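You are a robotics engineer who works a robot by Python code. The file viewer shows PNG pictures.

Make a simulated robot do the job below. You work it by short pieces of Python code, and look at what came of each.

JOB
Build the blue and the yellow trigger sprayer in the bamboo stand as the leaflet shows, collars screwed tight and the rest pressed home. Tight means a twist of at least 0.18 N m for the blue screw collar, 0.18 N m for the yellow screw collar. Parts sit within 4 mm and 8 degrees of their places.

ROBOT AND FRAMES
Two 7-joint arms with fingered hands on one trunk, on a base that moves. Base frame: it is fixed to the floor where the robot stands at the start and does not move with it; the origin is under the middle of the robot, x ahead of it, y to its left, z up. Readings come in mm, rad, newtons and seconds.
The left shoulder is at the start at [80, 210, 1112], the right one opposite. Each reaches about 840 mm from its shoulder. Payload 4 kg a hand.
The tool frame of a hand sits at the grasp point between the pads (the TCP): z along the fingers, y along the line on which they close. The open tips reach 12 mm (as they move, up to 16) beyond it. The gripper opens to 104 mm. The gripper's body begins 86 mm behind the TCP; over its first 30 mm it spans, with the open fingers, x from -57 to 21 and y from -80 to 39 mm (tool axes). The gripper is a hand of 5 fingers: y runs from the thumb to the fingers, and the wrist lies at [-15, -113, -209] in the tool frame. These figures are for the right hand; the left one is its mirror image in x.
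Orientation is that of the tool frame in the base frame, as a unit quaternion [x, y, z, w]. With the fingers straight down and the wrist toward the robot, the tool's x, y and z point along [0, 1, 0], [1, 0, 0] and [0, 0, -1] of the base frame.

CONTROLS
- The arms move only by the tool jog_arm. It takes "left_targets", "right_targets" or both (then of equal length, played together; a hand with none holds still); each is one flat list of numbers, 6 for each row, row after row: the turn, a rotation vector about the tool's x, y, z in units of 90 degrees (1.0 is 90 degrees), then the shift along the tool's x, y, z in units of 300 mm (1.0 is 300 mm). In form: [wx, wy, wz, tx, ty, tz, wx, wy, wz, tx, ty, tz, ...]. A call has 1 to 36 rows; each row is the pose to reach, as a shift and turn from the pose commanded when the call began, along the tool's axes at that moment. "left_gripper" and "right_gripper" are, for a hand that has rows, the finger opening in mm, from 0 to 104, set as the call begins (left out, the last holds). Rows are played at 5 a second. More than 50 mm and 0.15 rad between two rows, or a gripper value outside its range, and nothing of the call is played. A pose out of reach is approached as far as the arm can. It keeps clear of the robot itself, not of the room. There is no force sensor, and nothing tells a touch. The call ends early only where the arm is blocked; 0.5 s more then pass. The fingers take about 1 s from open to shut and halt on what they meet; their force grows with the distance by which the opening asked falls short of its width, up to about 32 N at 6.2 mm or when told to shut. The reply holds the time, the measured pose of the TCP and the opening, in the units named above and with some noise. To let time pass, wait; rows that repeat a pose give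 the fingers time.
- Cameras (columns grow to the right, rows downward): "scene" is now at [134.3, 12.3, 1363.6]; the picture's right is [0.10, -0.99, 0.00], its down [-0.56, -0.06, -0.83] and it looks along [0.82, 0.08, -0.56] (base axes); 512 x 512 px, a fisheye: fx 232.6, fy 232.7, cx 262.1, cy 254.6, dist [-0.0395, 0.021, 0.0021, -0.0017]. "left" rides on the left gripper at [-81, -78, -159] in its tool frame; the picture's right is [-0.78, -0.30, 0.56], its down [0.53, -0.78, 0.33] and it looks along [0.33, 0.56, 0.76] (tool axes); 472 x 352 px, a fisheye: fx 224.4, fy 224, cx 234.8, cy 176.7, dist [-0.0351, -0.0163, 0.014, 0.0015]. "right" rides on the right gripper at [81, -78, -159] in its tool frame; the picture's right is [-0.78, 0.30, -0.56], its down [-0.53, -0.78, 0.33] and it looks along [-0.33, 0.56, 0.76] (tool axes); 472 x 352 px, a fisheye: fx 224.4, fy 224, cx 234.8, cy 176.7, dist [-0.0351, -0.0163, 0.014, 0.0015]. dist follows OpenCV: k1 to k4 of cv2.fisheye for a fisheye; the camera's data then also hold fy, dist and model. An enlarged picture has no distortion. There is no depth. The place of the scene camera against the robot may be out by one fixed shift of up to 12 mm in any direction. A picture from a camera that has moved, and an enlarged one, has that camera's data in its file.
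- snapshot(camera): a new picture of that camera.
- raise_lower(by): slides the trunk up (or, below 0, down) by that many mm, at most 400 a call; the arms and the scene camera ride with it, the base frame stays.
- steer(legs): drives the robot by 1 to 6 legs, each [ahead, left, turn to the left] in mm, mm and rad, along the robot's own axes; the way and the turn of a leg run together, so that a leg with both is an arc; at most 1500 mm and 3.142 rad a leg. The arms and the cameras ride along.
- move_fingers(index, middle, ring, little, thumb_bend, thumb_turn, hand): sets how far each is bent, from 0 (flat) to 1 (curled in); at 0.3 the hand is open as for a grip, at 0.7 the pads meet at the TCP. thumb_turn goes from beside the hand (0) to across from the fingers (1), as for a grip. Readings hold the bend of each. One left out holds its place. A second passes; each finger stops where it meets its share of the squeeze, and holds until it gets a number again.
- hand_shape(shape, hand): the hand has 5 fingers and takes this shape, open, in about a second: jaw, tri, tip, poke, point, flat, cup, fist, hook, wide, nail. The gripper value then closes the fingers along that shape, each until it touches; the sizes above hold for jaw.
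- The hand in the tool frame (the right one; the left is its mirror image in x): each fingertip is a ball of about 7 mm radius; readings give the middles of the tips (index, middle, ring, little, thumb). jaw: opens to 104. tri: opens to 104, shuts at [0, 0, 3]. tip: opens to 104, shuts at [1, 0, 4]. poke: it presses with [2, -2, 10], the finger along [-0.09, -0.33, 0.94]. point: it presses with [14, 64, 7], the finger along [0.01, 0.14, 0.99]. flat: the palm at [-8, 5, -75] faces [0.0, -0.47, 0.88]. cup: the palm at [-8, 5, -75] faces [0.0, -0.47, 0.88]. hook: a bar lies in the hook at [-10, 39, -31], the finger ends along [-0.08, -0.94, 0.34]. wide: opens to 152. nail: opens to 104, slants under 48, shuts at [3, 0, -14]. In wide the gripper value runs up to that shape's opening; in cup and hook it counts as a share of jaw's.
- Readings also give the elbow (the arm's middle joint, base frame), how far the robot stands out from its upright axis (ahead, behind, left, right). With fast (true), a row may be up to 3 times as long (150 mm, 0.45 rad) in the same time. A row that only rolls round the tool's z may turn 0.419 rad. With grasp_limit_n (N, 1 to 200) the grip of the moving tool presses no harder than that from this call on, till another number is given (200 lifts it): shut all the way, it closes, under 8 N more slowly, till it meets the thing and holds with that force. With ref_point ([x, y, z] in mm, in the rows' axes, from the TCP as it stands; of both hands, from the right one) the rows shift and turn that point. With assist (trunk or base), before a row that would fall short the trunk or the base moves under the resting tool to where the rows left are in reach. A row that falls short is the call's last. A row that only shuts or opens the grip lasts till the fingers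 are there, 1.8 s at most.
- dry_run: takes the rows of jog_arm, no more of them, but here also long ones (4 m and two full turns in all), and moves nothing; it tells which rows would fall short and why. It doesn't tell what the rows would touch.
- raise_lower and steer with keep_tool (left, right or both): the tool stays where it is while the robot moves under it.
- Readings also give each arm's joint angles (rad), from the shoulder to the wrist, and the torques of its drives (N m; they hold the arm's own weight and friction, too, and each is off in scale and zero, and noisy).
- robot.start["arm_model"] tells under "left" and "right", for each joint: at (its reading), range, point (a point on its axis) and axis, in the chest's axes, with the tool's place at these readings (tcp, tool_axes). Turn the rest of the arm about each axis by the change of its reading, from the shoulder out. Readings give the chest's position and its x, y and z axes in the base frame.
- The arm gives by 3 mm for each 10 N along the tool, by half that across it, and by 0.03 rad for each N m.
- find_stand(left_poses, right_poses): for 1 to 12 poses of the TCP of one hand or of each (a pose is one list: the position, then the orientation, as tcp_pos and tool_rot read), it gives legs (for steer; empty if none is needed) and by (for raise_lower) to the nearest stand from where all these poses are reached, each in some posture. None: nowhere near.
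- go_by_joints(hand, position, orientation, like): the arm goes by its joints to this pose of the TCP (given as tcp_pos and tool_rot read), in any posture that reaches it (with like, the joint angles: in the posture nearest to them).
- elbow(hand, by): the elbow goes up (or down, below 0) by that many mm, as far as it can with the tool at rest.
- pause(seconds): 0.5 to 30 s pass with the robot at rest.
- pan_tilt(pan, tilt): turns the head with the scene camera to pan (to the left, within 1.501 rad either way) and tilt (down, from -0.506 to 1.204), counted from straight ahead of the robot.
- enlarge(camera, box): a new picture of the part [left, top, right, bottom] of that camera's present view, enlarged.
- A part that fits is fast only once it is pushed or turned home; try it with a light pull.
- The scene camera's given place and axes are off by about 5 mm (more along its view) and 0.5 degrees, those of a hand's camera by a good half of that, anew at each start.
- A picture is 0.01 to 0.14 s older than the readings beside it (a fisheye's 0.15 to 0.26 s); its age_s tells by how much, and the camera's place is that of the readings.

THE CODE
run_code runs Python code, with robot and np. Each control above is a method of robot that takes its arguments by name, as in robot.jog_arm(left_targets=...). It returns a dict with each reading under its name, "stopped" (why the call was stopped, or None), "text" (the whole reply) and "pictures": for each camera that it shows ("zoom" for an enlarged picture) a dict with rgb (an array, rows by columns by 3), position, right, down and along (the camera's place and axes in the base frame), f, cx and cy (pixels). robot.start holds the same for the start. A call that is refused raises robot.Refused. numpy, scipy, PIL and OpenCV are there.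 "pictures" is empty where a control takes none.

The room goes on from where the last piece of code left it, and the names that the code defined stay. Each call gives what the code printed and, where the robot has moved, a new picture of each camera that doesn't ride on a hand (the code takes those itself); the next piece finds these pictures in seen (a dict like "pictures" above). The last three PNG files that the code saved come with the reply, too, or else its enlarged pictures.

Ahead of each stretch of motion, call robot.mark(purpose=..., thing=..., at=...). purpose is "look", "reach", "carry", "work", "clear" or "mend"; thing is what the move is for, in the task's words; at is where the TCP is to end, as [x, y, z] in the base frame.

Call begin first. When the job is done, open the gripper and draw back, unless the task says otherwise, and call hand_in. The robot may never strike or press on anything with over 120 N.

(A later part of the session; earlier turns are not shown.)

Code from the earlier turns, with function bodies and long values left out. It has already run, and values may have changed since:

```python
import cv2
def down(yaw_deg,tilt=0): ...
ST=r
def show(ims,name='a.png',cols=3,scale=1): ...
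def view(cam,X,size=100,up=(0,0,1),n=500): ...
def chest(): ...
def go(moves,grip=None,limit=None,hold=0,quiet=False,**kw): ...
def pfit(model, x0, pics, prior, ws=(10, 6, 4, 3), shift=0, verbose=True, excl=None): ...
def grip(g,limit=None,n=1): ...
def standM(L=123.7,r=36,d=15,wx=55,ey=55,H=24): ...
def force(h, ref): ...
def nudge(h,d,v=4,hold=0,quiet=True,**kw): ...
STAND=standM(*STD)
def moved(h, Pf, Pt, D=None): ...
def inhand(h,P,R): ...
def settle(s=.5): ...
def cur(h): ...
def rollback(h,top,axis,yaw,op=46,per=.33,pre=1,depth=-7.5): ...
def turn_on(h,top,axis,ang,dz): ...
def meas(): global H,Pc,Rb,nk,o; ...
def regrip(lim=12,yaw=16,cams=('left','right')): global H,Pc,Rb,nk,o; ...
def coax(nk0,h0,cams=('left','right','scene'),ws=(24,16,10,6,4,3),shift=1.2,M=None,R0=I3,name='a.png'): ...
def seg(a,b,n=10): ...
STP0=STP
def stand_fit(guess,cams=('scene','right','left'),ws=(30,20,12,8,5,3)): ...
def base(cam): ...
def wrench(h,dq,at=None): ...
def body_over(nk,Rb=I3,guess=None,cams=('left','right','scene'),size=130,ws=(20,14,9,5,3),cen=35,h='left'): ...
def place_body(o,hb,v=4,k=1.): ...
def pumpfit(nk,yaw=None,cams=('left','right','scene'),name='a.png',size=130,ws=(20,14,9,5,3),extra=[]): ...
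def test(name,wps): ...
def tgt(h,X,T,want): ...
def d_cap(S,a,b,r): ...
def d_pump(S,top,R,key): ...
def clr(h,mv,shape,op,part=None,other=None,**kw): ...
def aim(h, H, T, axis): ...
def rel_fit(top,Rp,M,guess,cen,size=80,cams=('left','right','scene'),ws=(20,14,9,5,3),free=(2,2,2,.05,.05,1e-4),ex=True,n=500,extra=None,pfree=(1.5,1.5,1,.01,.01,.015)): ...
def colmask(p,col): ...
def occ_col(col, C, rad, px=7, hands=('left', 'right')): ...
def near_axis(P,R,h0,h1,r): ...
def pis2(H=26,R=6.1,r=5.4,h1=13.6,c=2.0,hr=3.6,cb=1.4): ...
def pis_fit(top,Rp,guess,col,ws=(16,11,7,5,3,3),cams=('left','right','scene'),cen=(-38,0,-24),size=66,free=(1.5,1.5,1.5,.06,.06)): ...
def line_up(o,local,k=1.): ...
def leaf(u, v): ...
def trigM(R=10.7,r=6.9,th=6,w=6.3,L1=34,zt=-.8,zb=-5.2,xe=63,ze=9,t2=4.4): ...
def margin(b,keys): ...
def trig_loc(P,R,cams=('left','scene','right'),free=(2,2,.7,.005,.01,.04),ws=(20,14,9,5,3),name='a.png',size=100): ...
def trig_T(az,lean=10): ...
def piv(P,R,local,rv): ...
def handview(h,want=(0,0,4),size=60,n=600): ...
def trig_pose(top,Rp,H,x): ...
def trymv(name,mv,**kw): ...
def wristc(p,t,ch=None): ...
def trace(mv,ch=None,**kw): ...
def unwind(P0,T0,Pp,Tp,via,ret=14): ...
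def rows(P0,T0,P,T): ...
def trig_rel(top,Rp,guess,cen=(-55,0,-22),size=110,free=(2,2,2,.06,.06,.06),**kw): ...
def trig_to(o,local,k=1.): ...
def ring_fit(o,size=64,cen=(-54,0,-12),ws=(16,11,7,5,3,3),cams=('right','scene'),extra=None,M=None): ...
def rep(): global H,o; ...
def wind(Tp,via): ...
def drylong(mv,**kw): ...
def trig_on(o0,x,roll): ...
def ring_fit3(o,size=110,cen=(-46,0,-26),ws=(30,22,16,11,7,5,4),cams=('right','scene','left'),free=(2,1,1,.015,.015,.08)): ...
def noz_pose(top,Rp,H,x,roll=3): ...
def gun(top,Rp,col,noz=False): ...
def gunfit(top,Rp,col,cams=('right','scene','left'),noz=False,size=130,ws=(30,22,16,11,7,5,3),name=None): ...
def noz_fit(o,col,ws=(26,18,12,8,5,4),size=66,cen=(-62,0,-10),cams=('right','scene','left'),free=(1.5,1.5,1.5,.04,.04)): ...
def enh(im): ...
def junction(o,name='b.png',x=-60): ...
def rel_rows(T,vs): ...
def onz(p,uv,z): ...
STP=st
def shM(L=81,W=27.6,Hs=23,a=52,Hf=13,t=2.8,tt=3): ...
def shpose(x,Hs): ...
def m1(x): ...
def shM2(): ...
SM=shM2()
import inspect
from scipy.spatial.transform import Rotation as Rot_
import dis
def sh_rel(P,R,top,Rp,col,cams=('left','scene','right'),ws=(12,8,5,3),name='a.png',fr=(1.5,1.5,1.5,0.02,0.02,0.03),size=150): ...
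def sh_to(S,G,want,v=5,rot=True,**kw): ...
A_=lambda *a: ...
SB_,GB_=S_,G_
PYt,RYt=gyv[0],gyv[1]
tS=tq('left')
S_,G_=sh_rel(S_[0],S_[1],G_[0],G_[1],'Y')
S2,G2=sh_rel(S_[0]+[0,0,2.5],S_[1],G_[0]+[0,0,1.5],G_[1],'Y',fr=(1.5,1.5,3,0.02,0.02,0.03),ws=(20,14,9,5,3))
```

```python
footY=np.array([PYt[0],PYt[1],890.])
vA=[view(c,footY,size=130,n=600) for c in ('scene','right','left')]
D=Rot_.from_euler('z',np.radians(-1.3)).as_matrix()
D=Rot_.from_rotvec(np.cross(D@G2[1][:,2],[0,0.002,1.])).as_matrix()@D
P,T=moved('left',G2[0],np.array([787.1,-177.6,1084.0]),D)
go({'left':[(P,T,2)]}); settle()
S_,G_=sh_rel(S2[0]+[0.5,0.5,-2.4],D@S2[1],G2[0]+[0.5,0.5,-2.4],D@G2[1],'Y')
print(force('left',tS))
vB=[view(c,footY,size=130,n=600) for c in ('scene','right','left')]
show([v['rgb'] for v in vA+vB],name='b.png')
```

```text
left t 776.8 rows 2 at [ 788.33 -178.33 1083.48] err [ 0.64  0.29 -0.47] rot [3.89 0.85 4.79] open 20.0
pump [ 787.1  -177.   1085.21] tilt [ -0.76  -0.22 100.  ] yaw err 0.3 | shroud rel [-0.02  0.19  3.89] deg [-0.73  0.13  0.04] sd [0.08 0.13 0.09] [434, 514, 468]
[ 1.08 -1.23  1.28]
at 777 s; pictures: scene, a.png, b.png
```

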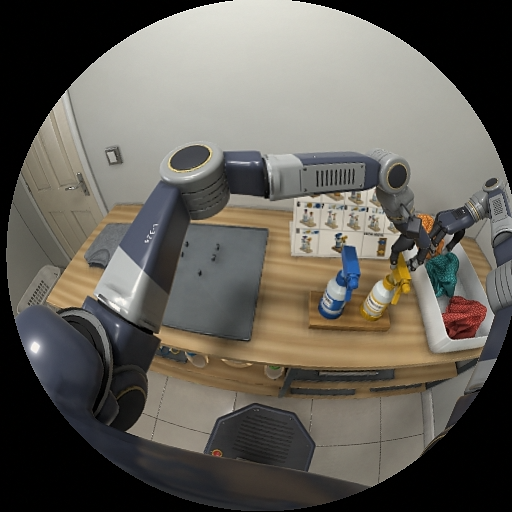

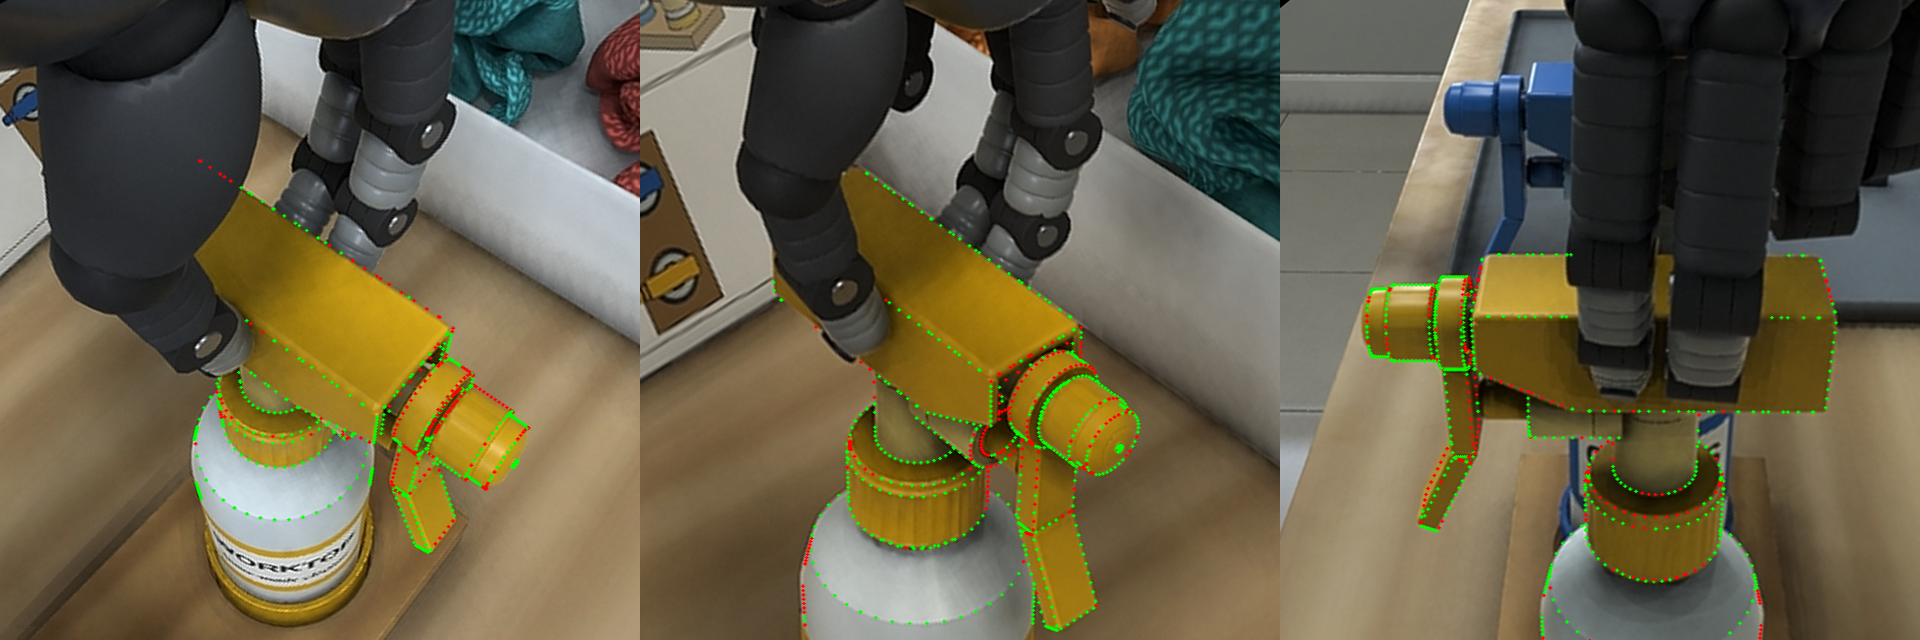

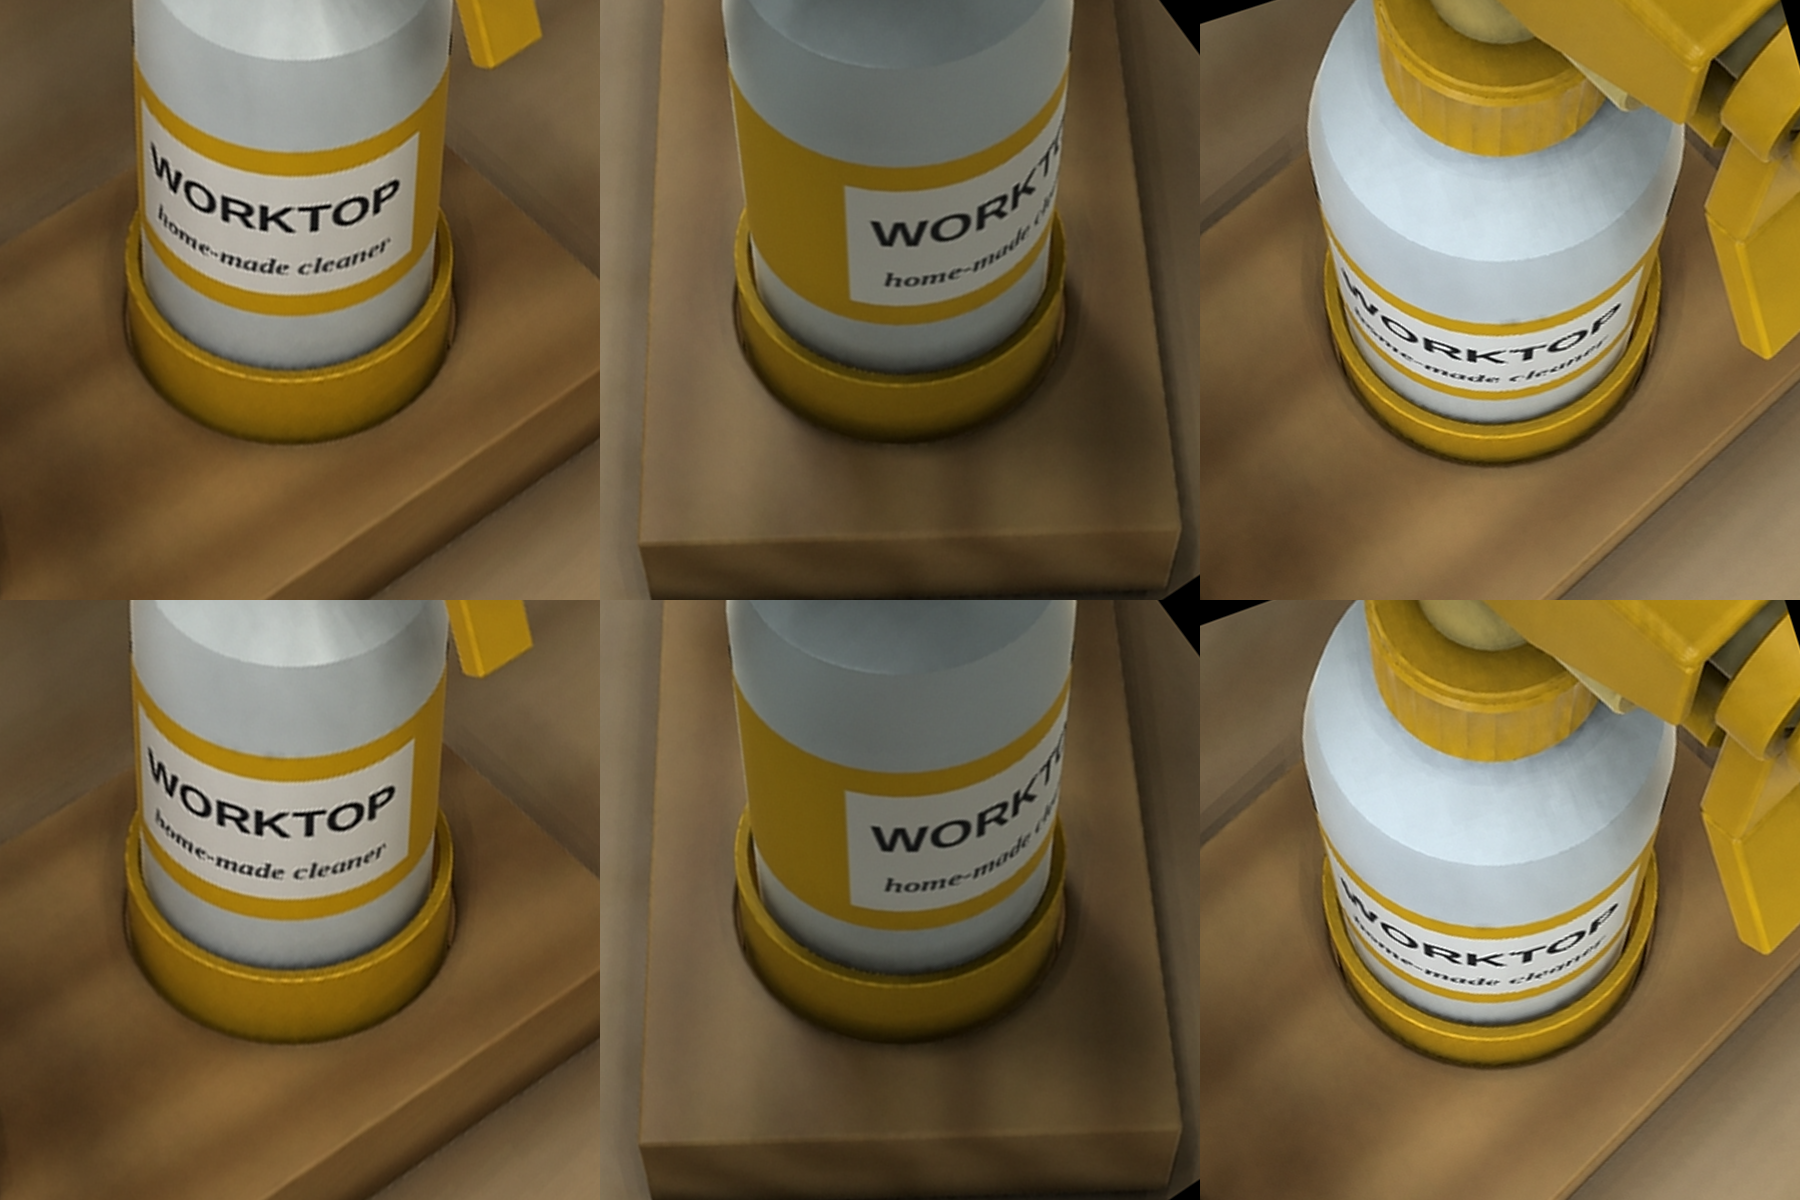

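```python
p0,T0_=cur('left')
robot.mark(purpose='clear',thing='yellow shroud',at=[float(v) for v in p0+[0,0,50]])
grip({'left':48},n=1); settle()
SY_,GY_=sh_rel(S_[0],S_[1],G_[0],G_[1],'Y')
inhand('left',*SY_); print(ST['left_fingertips'])
p0,T0_=cur('left')
wl=[(p0+[0,0,52],T0_,20),(A_(770,40,1150),down(-85)),(A_(720,220,1130),down(-70))]
drylong({'left':wl}); print(chest()[0], base())
```

```text
left t 779.0 open 48.8 tips [[-8.4, 31.0, 3.9], [9.3, 31.1, 3.8], [24.9, -6.6, -55.9], [36.2, -9.4, -62.8], [-0.2, -32.4, 2.5]] at [787.0, -177.4, 1084.4]
pump [ 788.31 -175.77 1084.91] tilt [ -0.07   0.48 100.  ] yaw err 0.3 | shroud rel [-0.04  0.18  3.98] deg [-0.69 -0.07  0.03] sd [0.08 0.13 0.09] [436, 507, 427]
 in hand [ 0.29 -2.53 -6.35] z [  -0.36   -0.81 -100.  ] x [100.     0.84  -0.36]
[[-8.4, 31.0, 3.9], [9.3, 31.1, 3.8], [24.8, -6.8, -55.3], [36.2, -9.4, -62.8], [-0.2, -32.4, 2.5]]
13 rows: every row is in reach
Traceback (most recent call last):
  File "code376", line 8, in <module>
    drylong({'left':wl}); print(chest()[0], base())
                                            ~~~~^^
TypeError: base() missing 1 required positional argument: 'cam'
at 780 s; pictures: scene, a.png
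```

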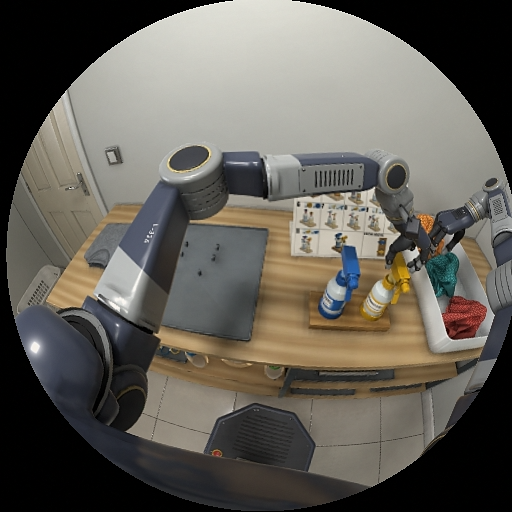

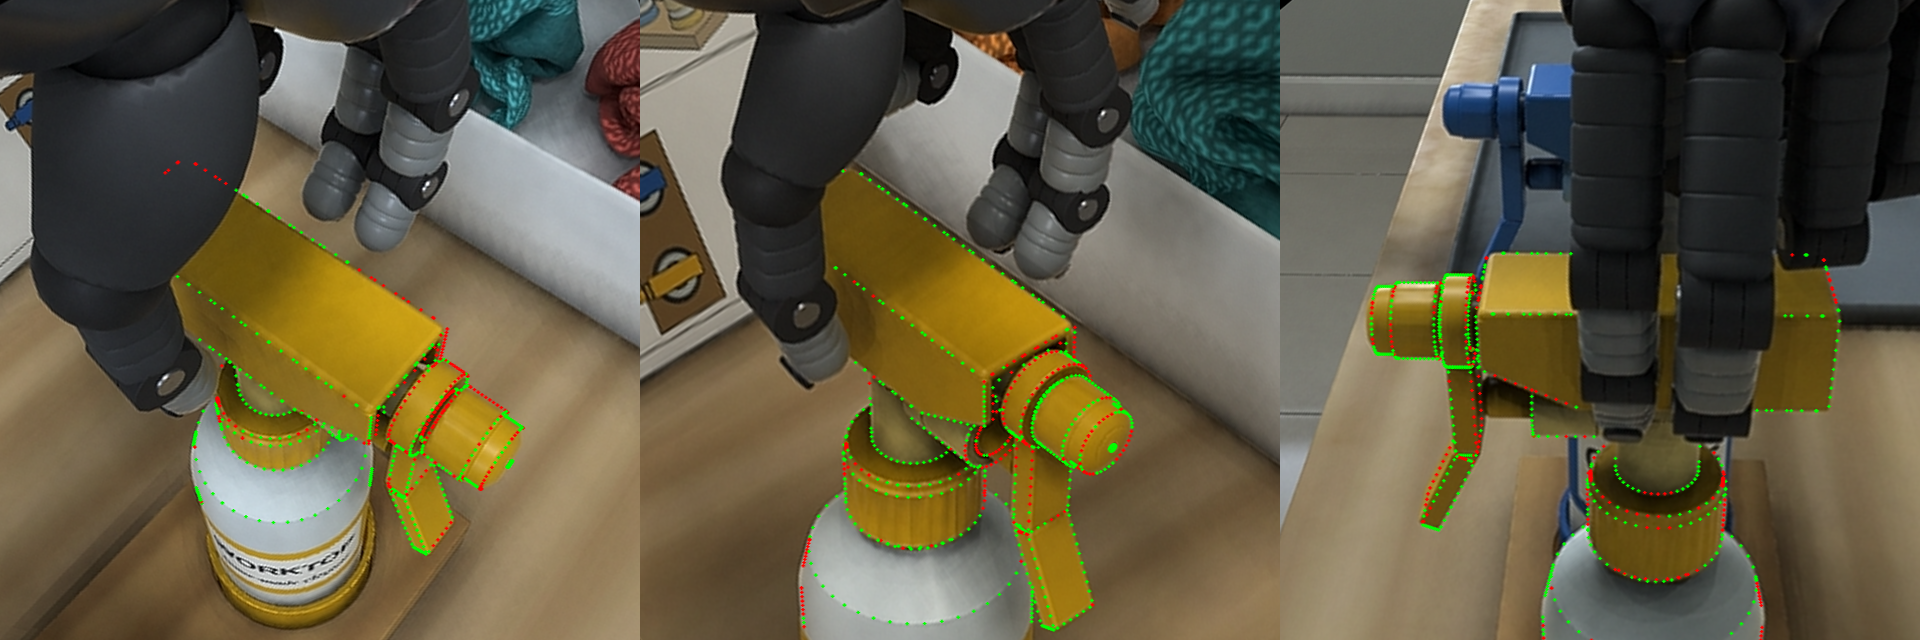

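```python
robot.mark(purpose='clear',thing='yellow shroud',at=[720,220,1130])
go({'left':wl}); settle()
SY_,GY_=sh_rel(SY_[0],SY_[1],GY_[0],GY_[1],'Y',cams=('scene','right'),name='a.png')
SB_,GB_=sh_rel(SB_[0],SB_[1],GB_[0],GB_[1],'B',cams=('scene','right'),name='b.png')
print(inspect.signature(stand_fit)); sf=stand_fit(STP); print(sf)
```

```text
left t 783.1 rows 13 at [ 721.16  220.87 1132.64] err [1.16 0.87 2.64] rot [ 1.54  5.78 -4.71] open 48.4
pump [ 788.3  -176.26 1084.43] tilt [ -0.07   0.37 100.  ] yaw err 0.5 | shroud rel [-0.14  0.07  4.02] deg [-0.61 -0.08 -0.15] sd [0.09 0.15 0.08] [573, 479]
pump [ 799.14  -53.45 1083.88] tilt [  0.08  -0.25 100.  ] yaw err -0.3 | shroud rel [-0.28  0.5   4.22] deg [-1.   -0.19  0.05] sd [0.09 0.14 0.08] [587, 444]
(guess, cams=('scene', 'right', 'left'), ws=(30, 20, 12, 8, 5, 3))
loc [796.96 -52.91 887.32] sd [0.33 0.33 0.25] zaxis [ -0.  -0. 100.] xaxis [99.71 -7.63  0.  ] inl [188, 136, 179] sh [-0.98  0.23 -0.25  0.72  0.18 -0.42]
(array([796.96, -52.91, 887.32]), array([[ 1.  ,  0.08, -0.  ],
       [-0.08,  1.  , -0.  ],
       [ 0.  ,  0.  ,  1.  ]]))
at 784 s; pictures: scene, b.png, a.png
```

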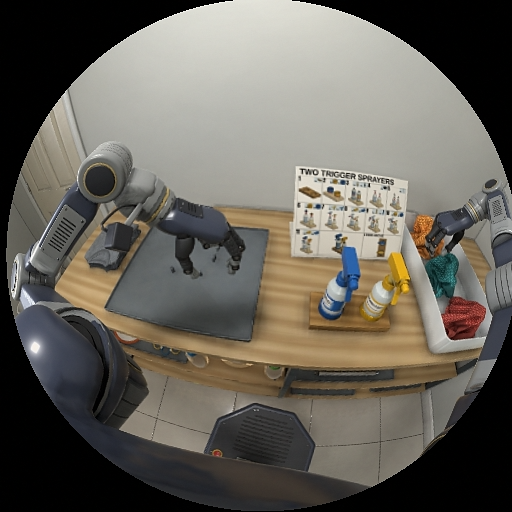

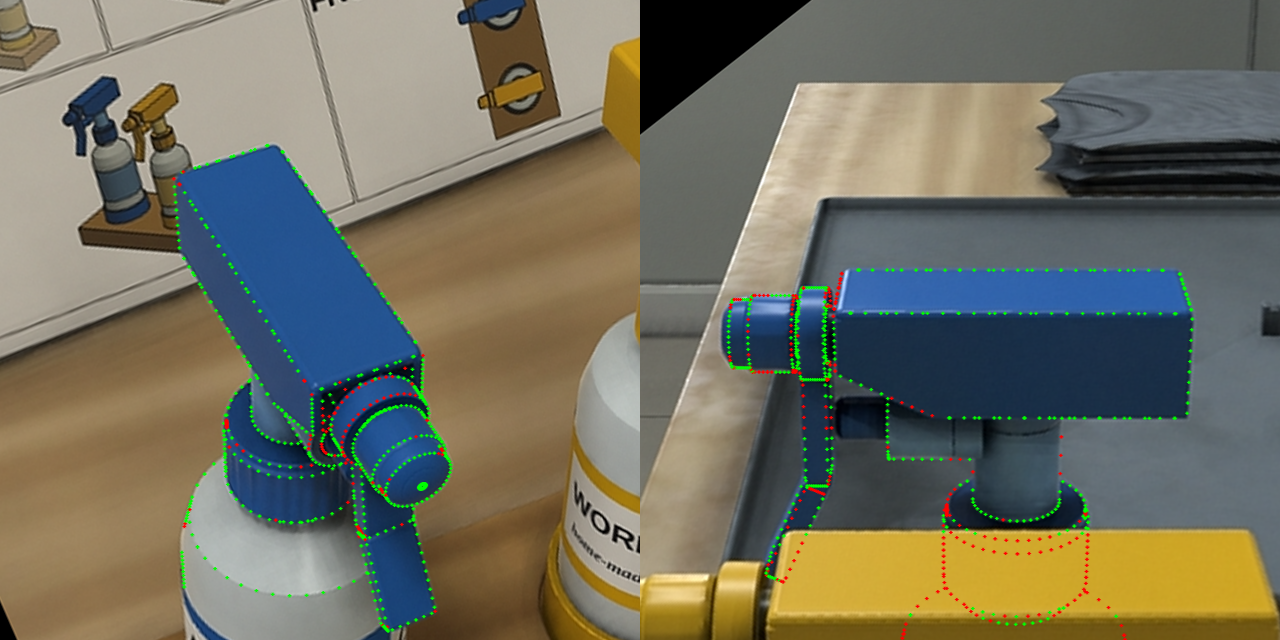

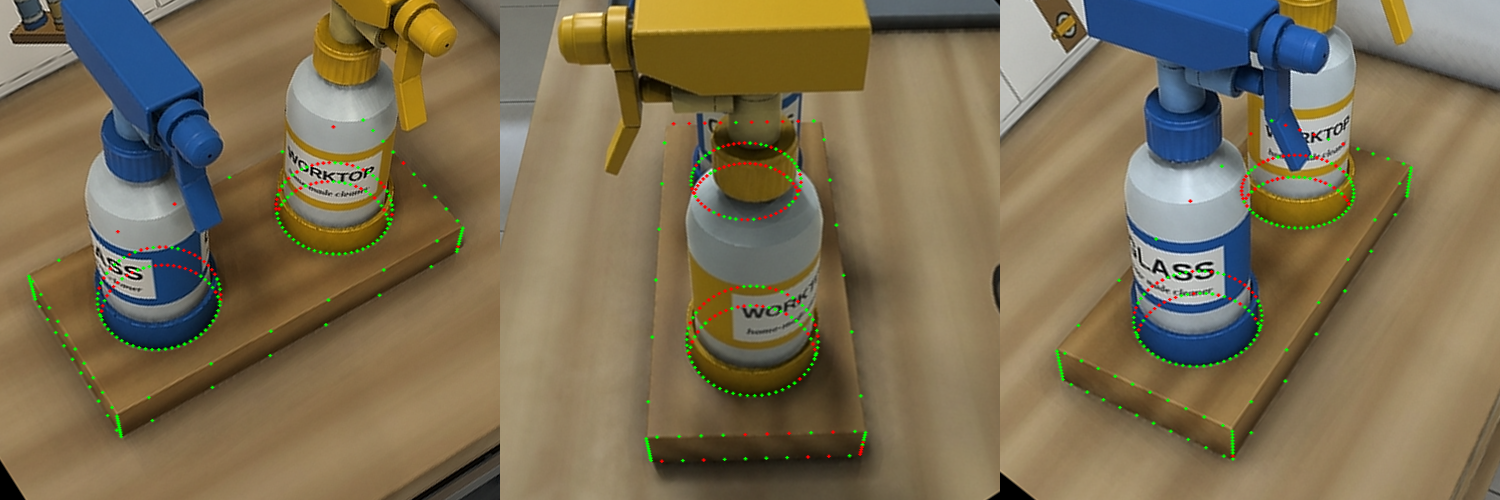

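```python
Cm=np.array([792,-115,985.])
ims=[view(c,Cm,size=330,n=700)['rgb'] for c in ('scene','left','right')]
show(ims,name='a.png')
z=robot.enlarge(camera='scene',box=[288,160,412,262])
from PIL import Image
Image.fromarray(z['pictures']['zoom']['rgb']).resize((1240,1020),Image.LANCZOS).save('b.png')
s0=robot.start['pictures']['scene']['rgb']; s1=robot.snapshot(camera='scene')['pictures']['scene']['rgb']
Image.fromarray(np.hstack([s0,s1])).resize((2048,1024),Image.LANCZOS).save('c.png')
```

```text
at 784 s; pictures: b.png
```

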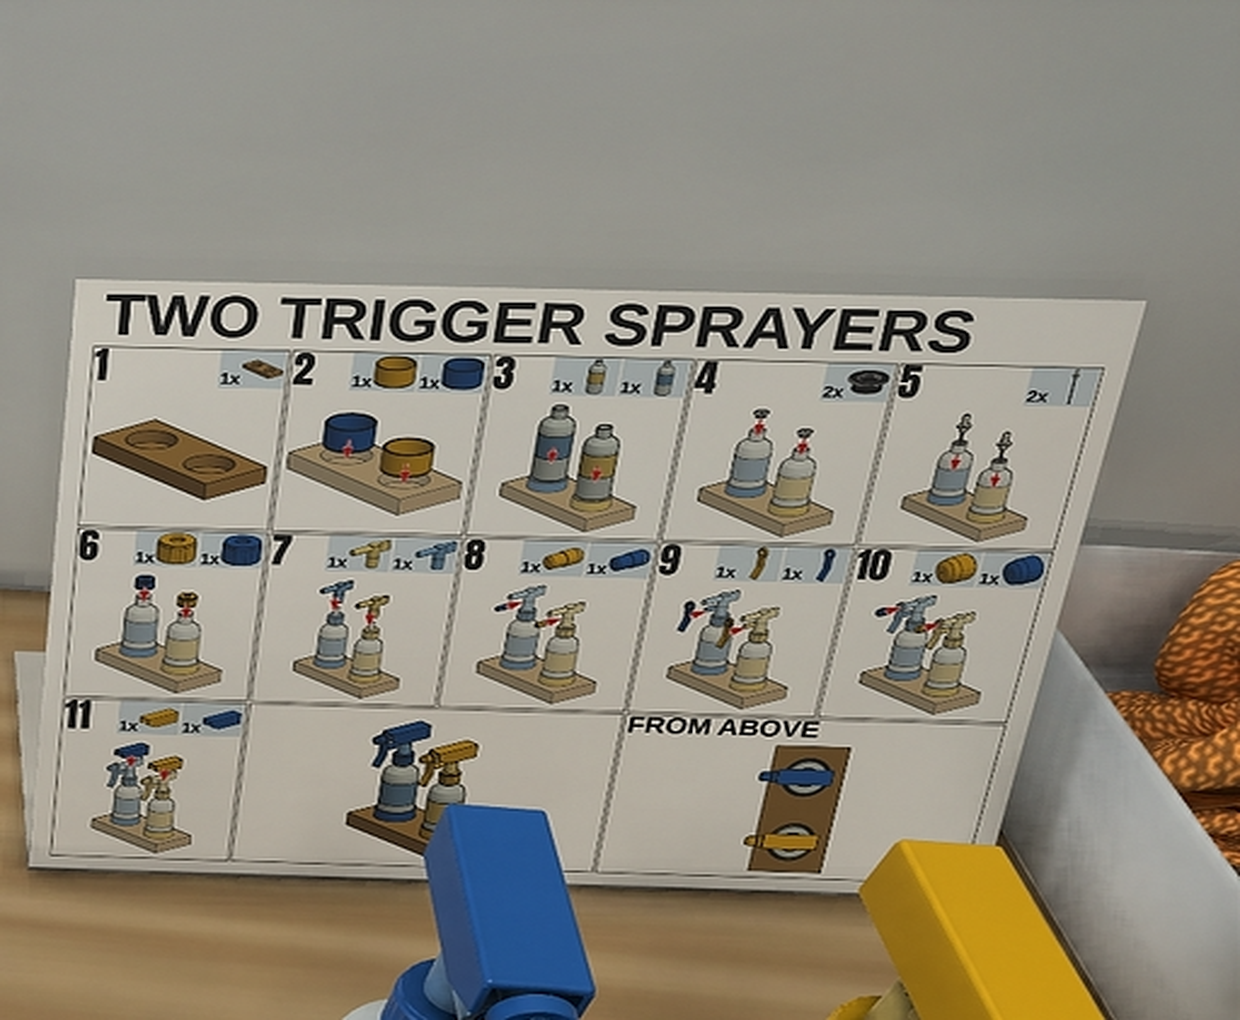

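```python
show(ims,name='a.png')
print(s0.shape,s1.shape)
Image.fromarray(np.hstack([s0,s1])).resize((1800,900),Image.LANCZOS).save('b.png')
```

```text
(512, 512, 3) (512, 512, 3)
at 784 s; pictures: b.png
```

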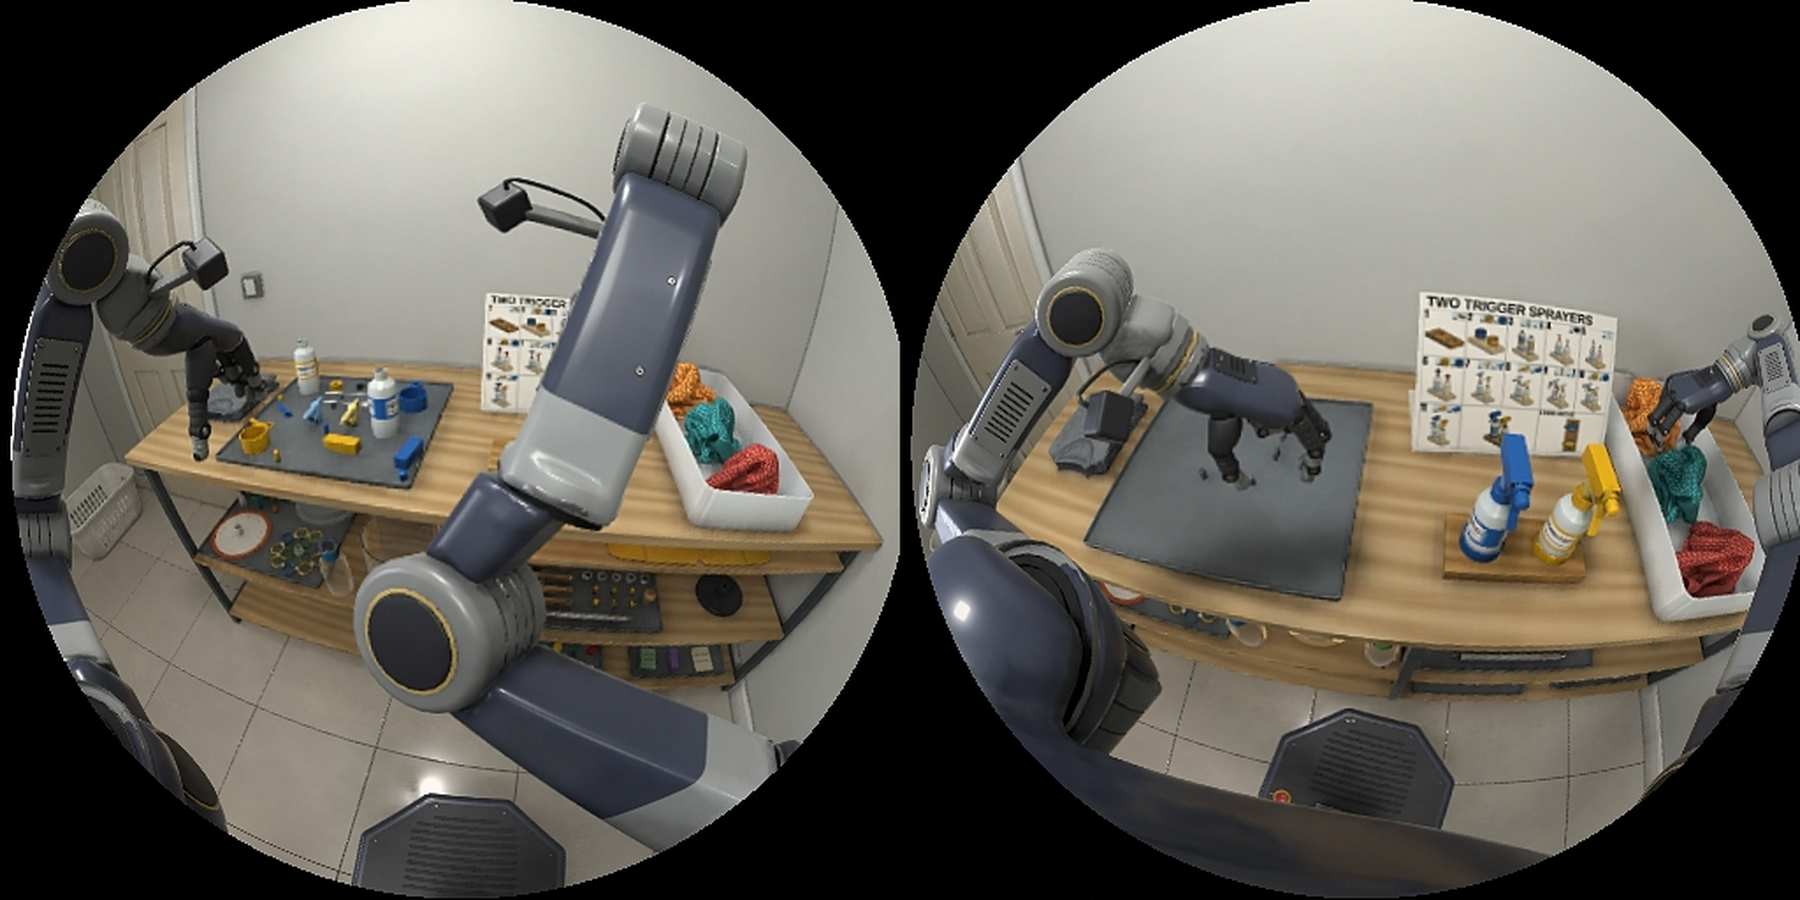

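```python
ims=[view(c,Cm,size=330,n=620)['rgb'] for c in ('scene','left','right')]
show(ims,name='a.png')
SPn,SRn=sf
yw=np.arctan2(SRn[1,0],SRn[0,0])
for nm,G in (('blue',GB_),('yellow',GY_)):
    print(nm,'post top in stand frame',SRn.T@(G[0]-SPn),'yaw vs stand %.1f'%np.degrees(np.arctan2(G[1][1,0],G[1][0,0])-yw),'tilt %.2f'%np.degrees(np.arccos(G[1][2,2])))
print('stand moved',SPn-STP0, np.degrees(yw))
print([ (k,v) for k,v in vars(STAND[0]).items()][:6] if isinstance(STAND,list) else STAND)
```

```text
blue post top in stand frame [  2.22  -0.37 196.56] yaw vs stand -0.0 tilt 0.15
yellow post top in stand frame [   0.78 -123.65  197.11] yaw vs stand 0.8 tilt 0.21
Traceback (most recent call last):
  File "code380", line 7, in <module>
    print('stand moved',SPn-STP0, np.degrees(yw))
                        ~~~^~~~~
ValueError: setting an array element with a sequence. The requested array has an inhomogeneous shape after 2 dimensions. The detected shape was (2, 3) + inhomogeneous part.
at 784 s; pictures: a.png
```

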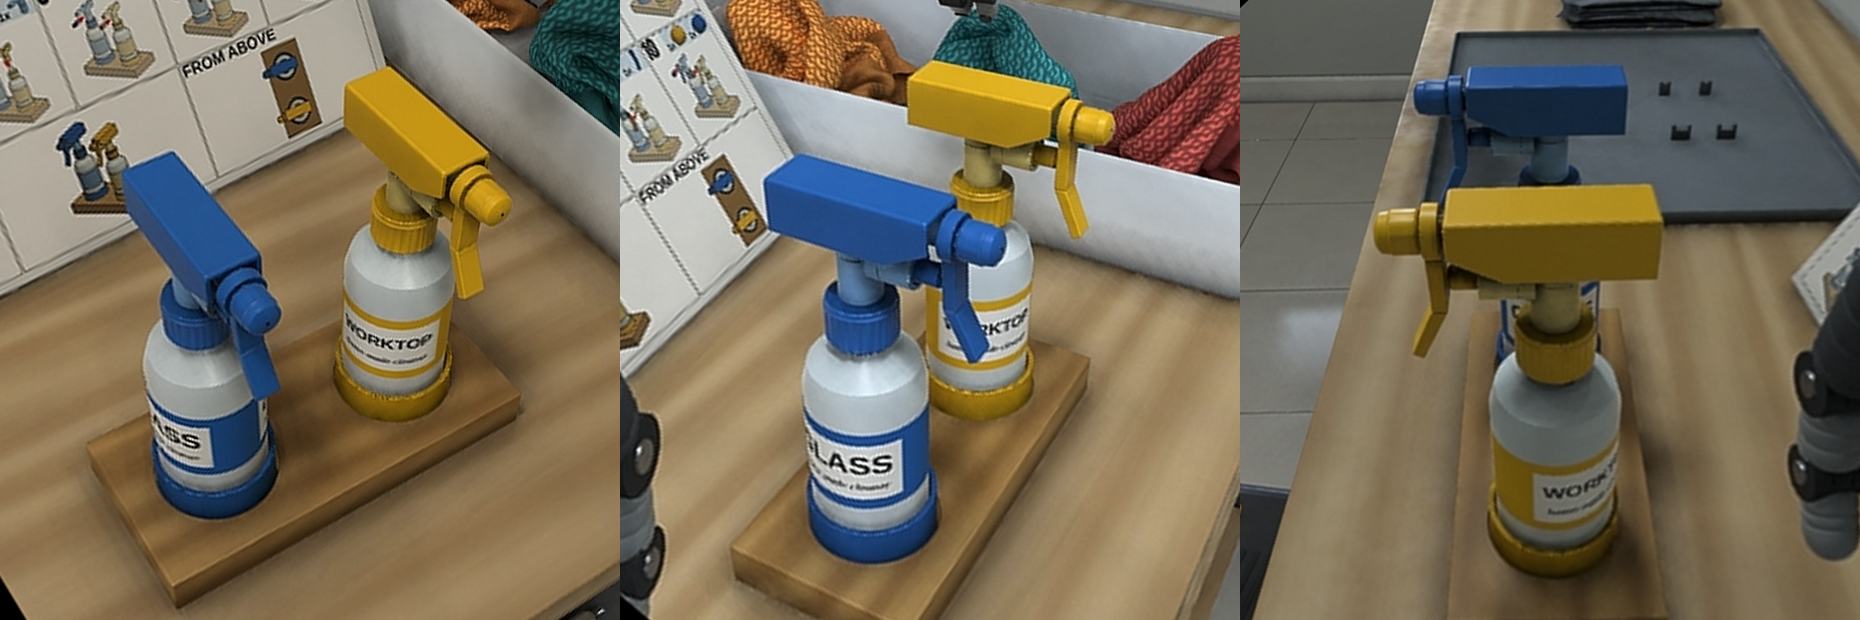

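```python
print('stand moved',SPn-STP0[0], 'yaw',np.degrees(yw), np.degrees(np.arctan2(STP0[1][1,0],STP0[1][0,0])))
pcs=[view(c,Cm-[0,0,10],size=320,n=900) for c in ('scene','left','right')]
relB=(GB_[1].T@(SB_[0]-GB_[0]),GB_[1].T@SB_[1]); relY=(GY_[1].T@(SY_[0]-GY_[0]),GY_[1].T@SY_[1])
def mall(x):
    Rs=SRn@Rot_.from_rotvec([0,0,x[3]]).as_matrix(); Ps=x[:3]
    L=[(STAND,Ps,Rs)]
    for i,(col,rel) in enumerate((('B',relB),('Y',relY))):
        q=x[4+6*i:10+6*i]
        top=Ps+Rs@q[:3]; Rq=Rs@Rot_.from_rotvec(q[3:]).as_matrix()
        L+=gun(top,Rq,col,True)+[(SM,top+Rq@rel[0],Rq@rel[1])]
    return L
x0=np.r_[SPn,0,SRn.T@(GB_[0]-SPn),0,0,0,SRn.T@(GY_[0]-SPn),0,0,0.01]
x=pfit(mall,x0,pcs,np.r_[1.5,1.5,1,0.02,2,2,2,.015,.015,.04,2,2,2,.015,.015,.04],ws=(10,7,5,3),shift=1.0,verbose=False)
print('blue',x[4:7],np.degrees(x[7:10]),'yellow',x[10:13],np.degrees(x[13:16]))
show([cv2.resize(i,(640,640),interpolation=cv2.INTER_AREA) for i in pfit.ims],name='a.png')
for k in ('FX','FY','HB','HY','HOLE','SP'): print(k,globals().get(k))
dis.dis(standM)
```

```text
stand moved [ -7.2  -11.71   0.26] yaw -4.376277627144826 -3.390271168783344
blue [  1.88  -0.31 197.13] [ 0.2   0.11 -0.  ] yellow [   0.48 -123.21  197.77] [-0.26 -0.05  0.77]
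FX [ 1.   -0.07 -0.  ]
FY [0.07 1.   0.  ]
HB [799.4  -48.86 963.58]
HY [ 795.23 -165.01  964.35]
HOLE None
SP None
 11           RESUME                   0

 12           LOAD_GLOBAL              1 (Hole + NULL)
              LOAD_CONST               1 ((0, 0, 0))
              LOAD_FAST_LOAD_FAST     18 (r, d)
              CALL                     3
              LOAD_GLOBAL              1 (Hole + NULL)
              LOAD_CONST               2 (0)
              LOAD_FAST                0 (L)
              UNARY_NEGATIVE
              LOAD_CONST               2 (0)
              BUILD_TUPLE              3
              LOAD_FAST_LOAD_FAST     18 (r, d)
              CALL                     3
              BUILD_LIST               2
              STORE_FAST               6 (hs)
              LOAD_GLOBAL              3 (Block + NULL)
              LOAD_FAST                3 (wx)
              UNARY_NEGATIVE
              LOAD_CONST               2 (0)
              BUILD_TUPLE              2
              LOAD_FAST                3 (wx)
              LOAD_CONST               2 (0)
              BUILD_TUPLE              2
              LOAD_FAST_LOAD_FAST     53 (wx, H)
              UNARY_NEGATIVE
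              BUILD_TUPLE              2
              LOAD_FAST                3 (wx)
              UNARY_NEGATIVE
              LOAD_FAST                5 (H)
              UNARY_NEGATIVE
              BUILD_TUPLE              2
              BUILD_LIST               4
              LOAD_FAST                0 (L)
              UNARY_NEGATIVE
              LOAD_FAST                4 (ey)
              BINARY_OP               10 (-)
              LOAD_FAST                4 (ey)
              CALL                     3
              STORE_FAST_LOAD_FAST   118 (b, hs)
              LOAD_FAST                7 (b)
              STORE_ATTR               2 (holes)
              LOAD_FAST_LOAD_FAST    103 (hs, b)
              BUILD_LIST               1
              BINARY_OP                0 (+)
              RETURN_VALUE
at 784 s; pictures: a.png
```

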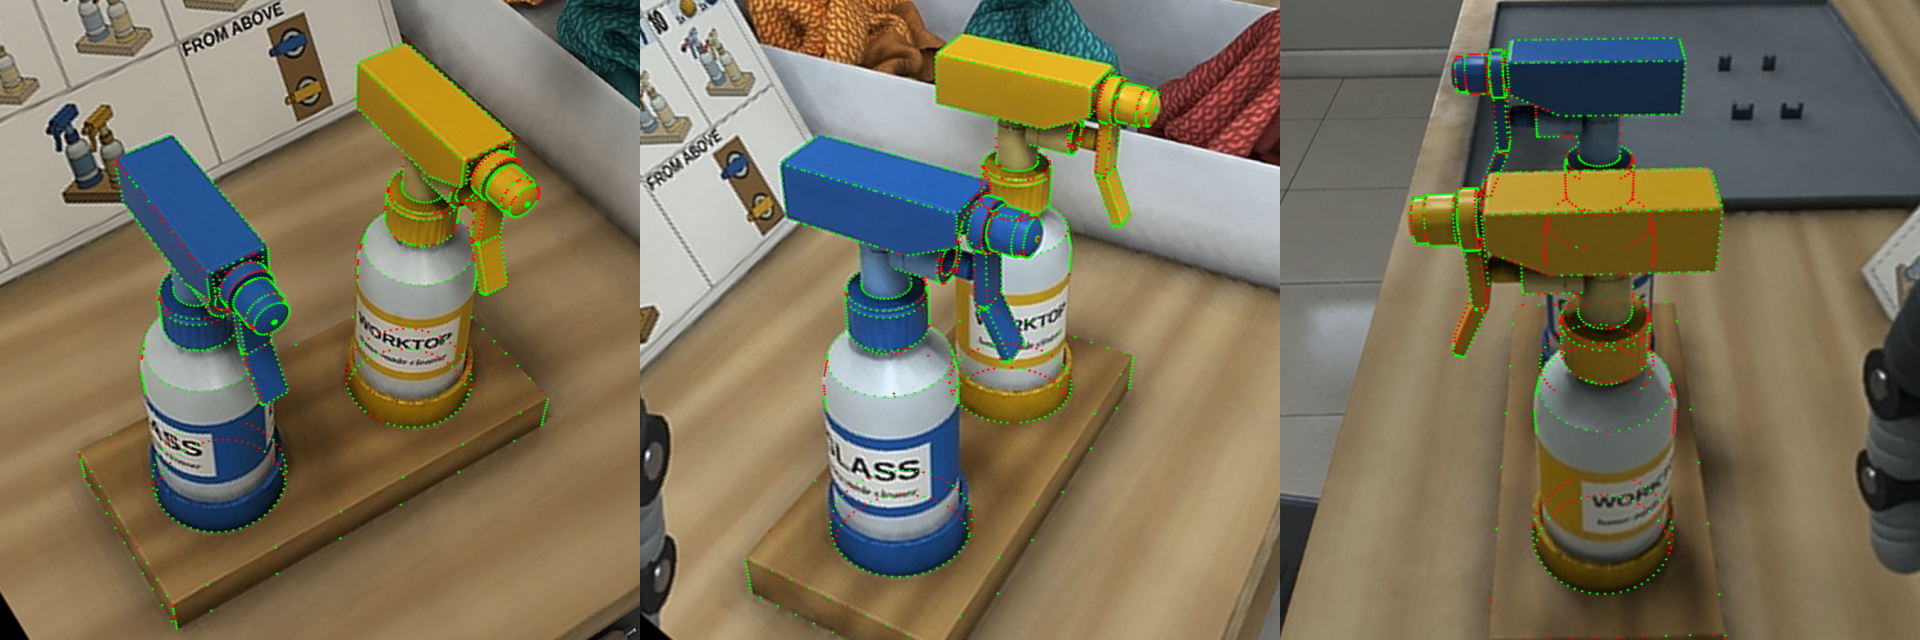

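```python
print([ {k:(np.round(v,1) if isinstance(v,(float,np.ndarray,tuple,int)) else '') for k,v in vars(s).items()} for s in STAND[:2]])
pR,TR=cur('right')
wr=[(A_(720,-390,1130),down(50))]
drylong({'right':wr});
```

```text
[{'o': array([0., 0., 0.]), 'r': np.float64(35.8), 'd': np.float64(18.9)}, {'o': array([   0. , -124.1,    0. ]), 'r': np.float64(35.8), 'd': np.float64(18.9)}]
6 rows: every row is in reach
at 784 s; pictures: scene
```

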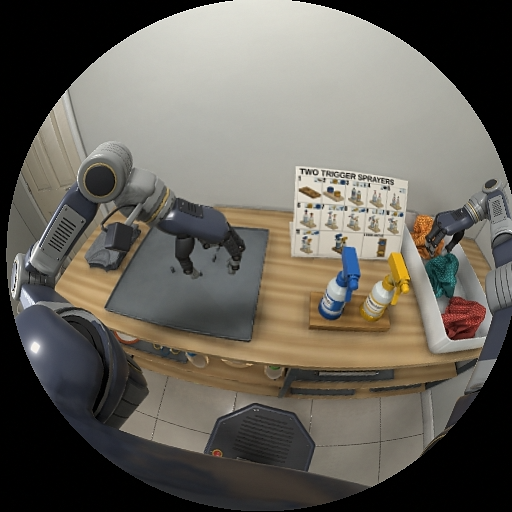

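```python
robot.mark(purpose='clear',thing='trigger sprayers',at=[720,-390,1130])
go({'right':wr},grip={'right':80},limit=200); settle(1.0)
S1,G1=sh_rel(SB_[0],SB_[1],GB_[0],GB_[1],'B',cams=('scene','left','right'),name='b.png')
S2,G2=sh_rel(SY_[0],SY_[1],GY_[0],GY_[1],'Y',cams=('scene','left','right'),name='b.png')
show([view(c,Cm,size=330,n=620)['rgb'] for c in ('scene','left','right')],name='a.png')
```

```text
right t 785.3 rows 6 at [ 720.54 -390.   1130.77] err [0.54 0.   0.77] rot [ 2.66 -4.03 -1.84] open 82.0
pump [ 798.88  -52.8  1084.47] tilt [  0.09  -0.11 100.  ] yaw err -0.3 | shroud rel [-0.14  0.36  3.81] deg [-1.26 -0.1  -0.18] sd [0.08 0.11 0.07] [589, 628, 549]
pump [ 787.97 -174.95 1085.03] tilt [  0.01   0.59 100.  ] yaw err 0.6 | shroud rel [-0.4  -0.09  4.01] deg [-0.81 -0.17 -0.29] sd [0.08 0.12 0.06] [565, 556, 588]
at 786 s; pictures: scene, b.png, a.png
```

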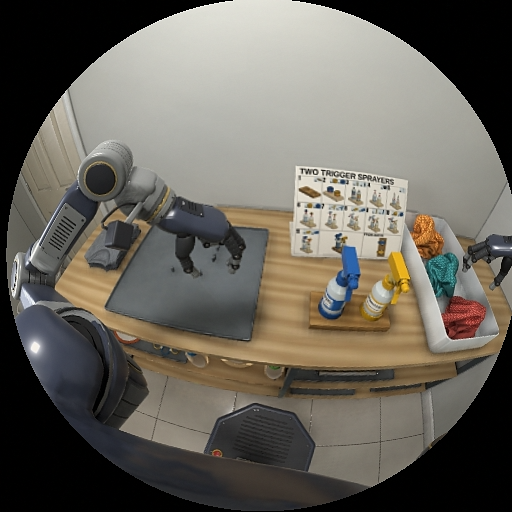

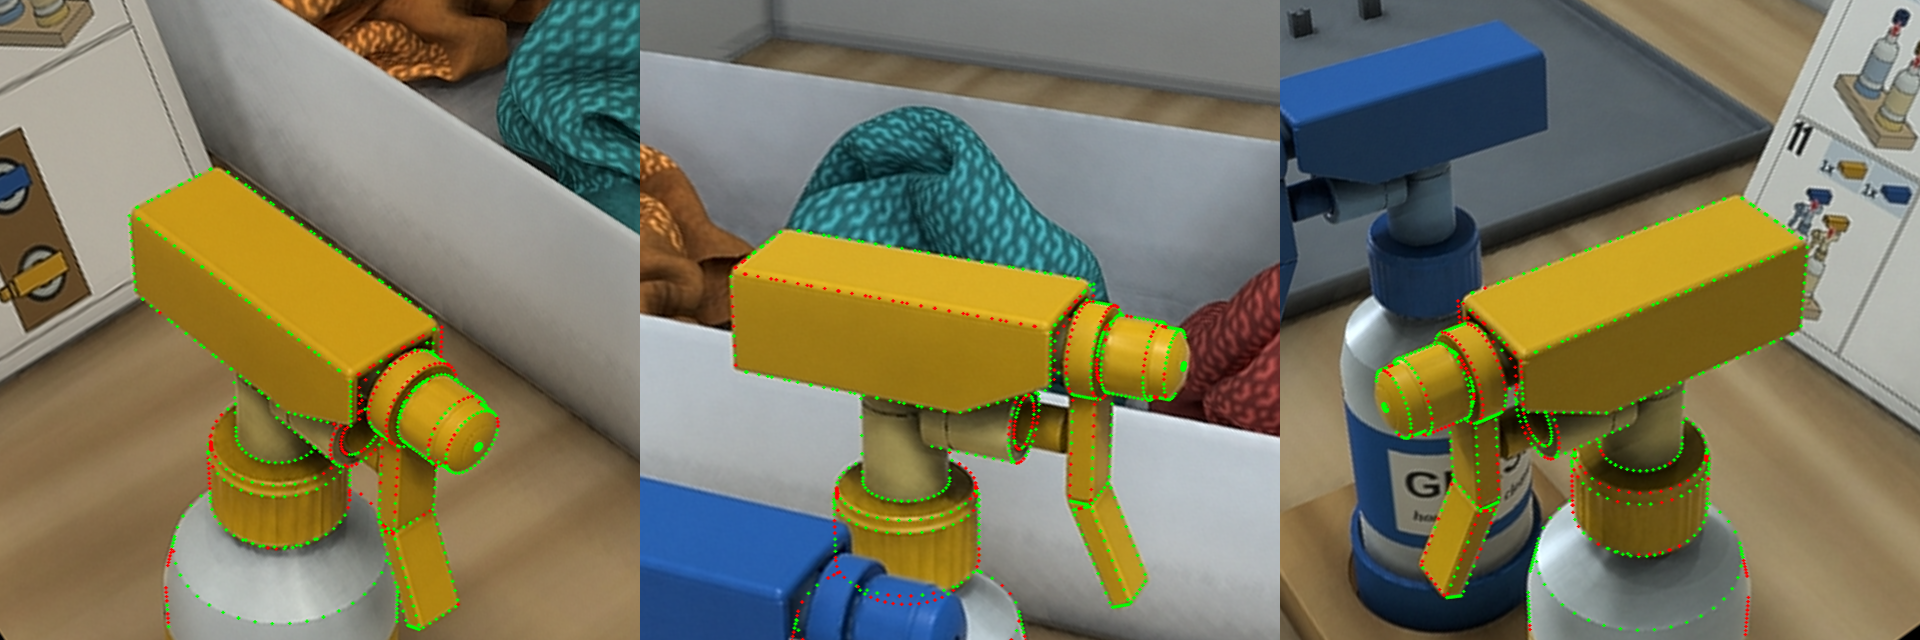

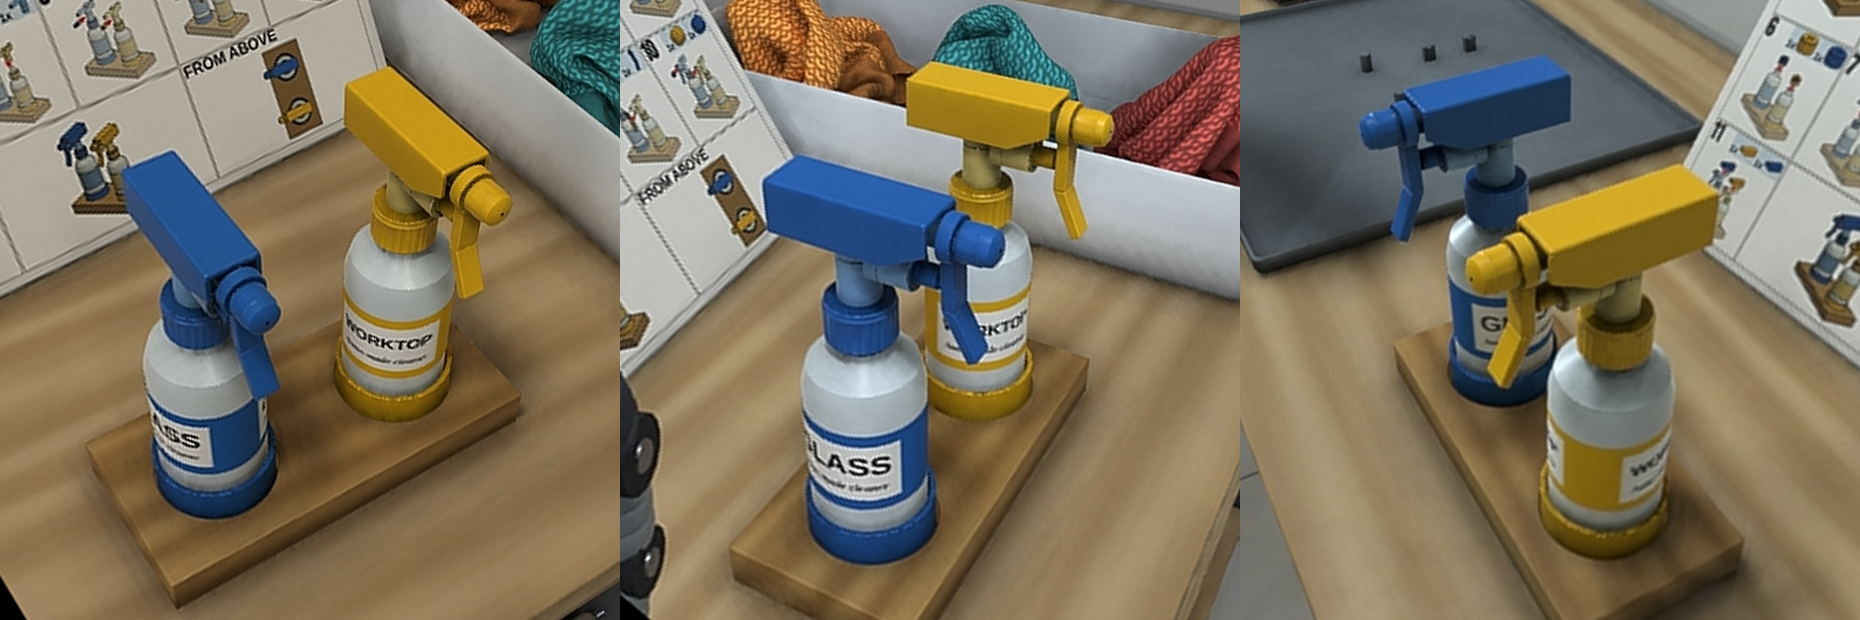

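Request:
hand_in()

```text
Handed in.
```

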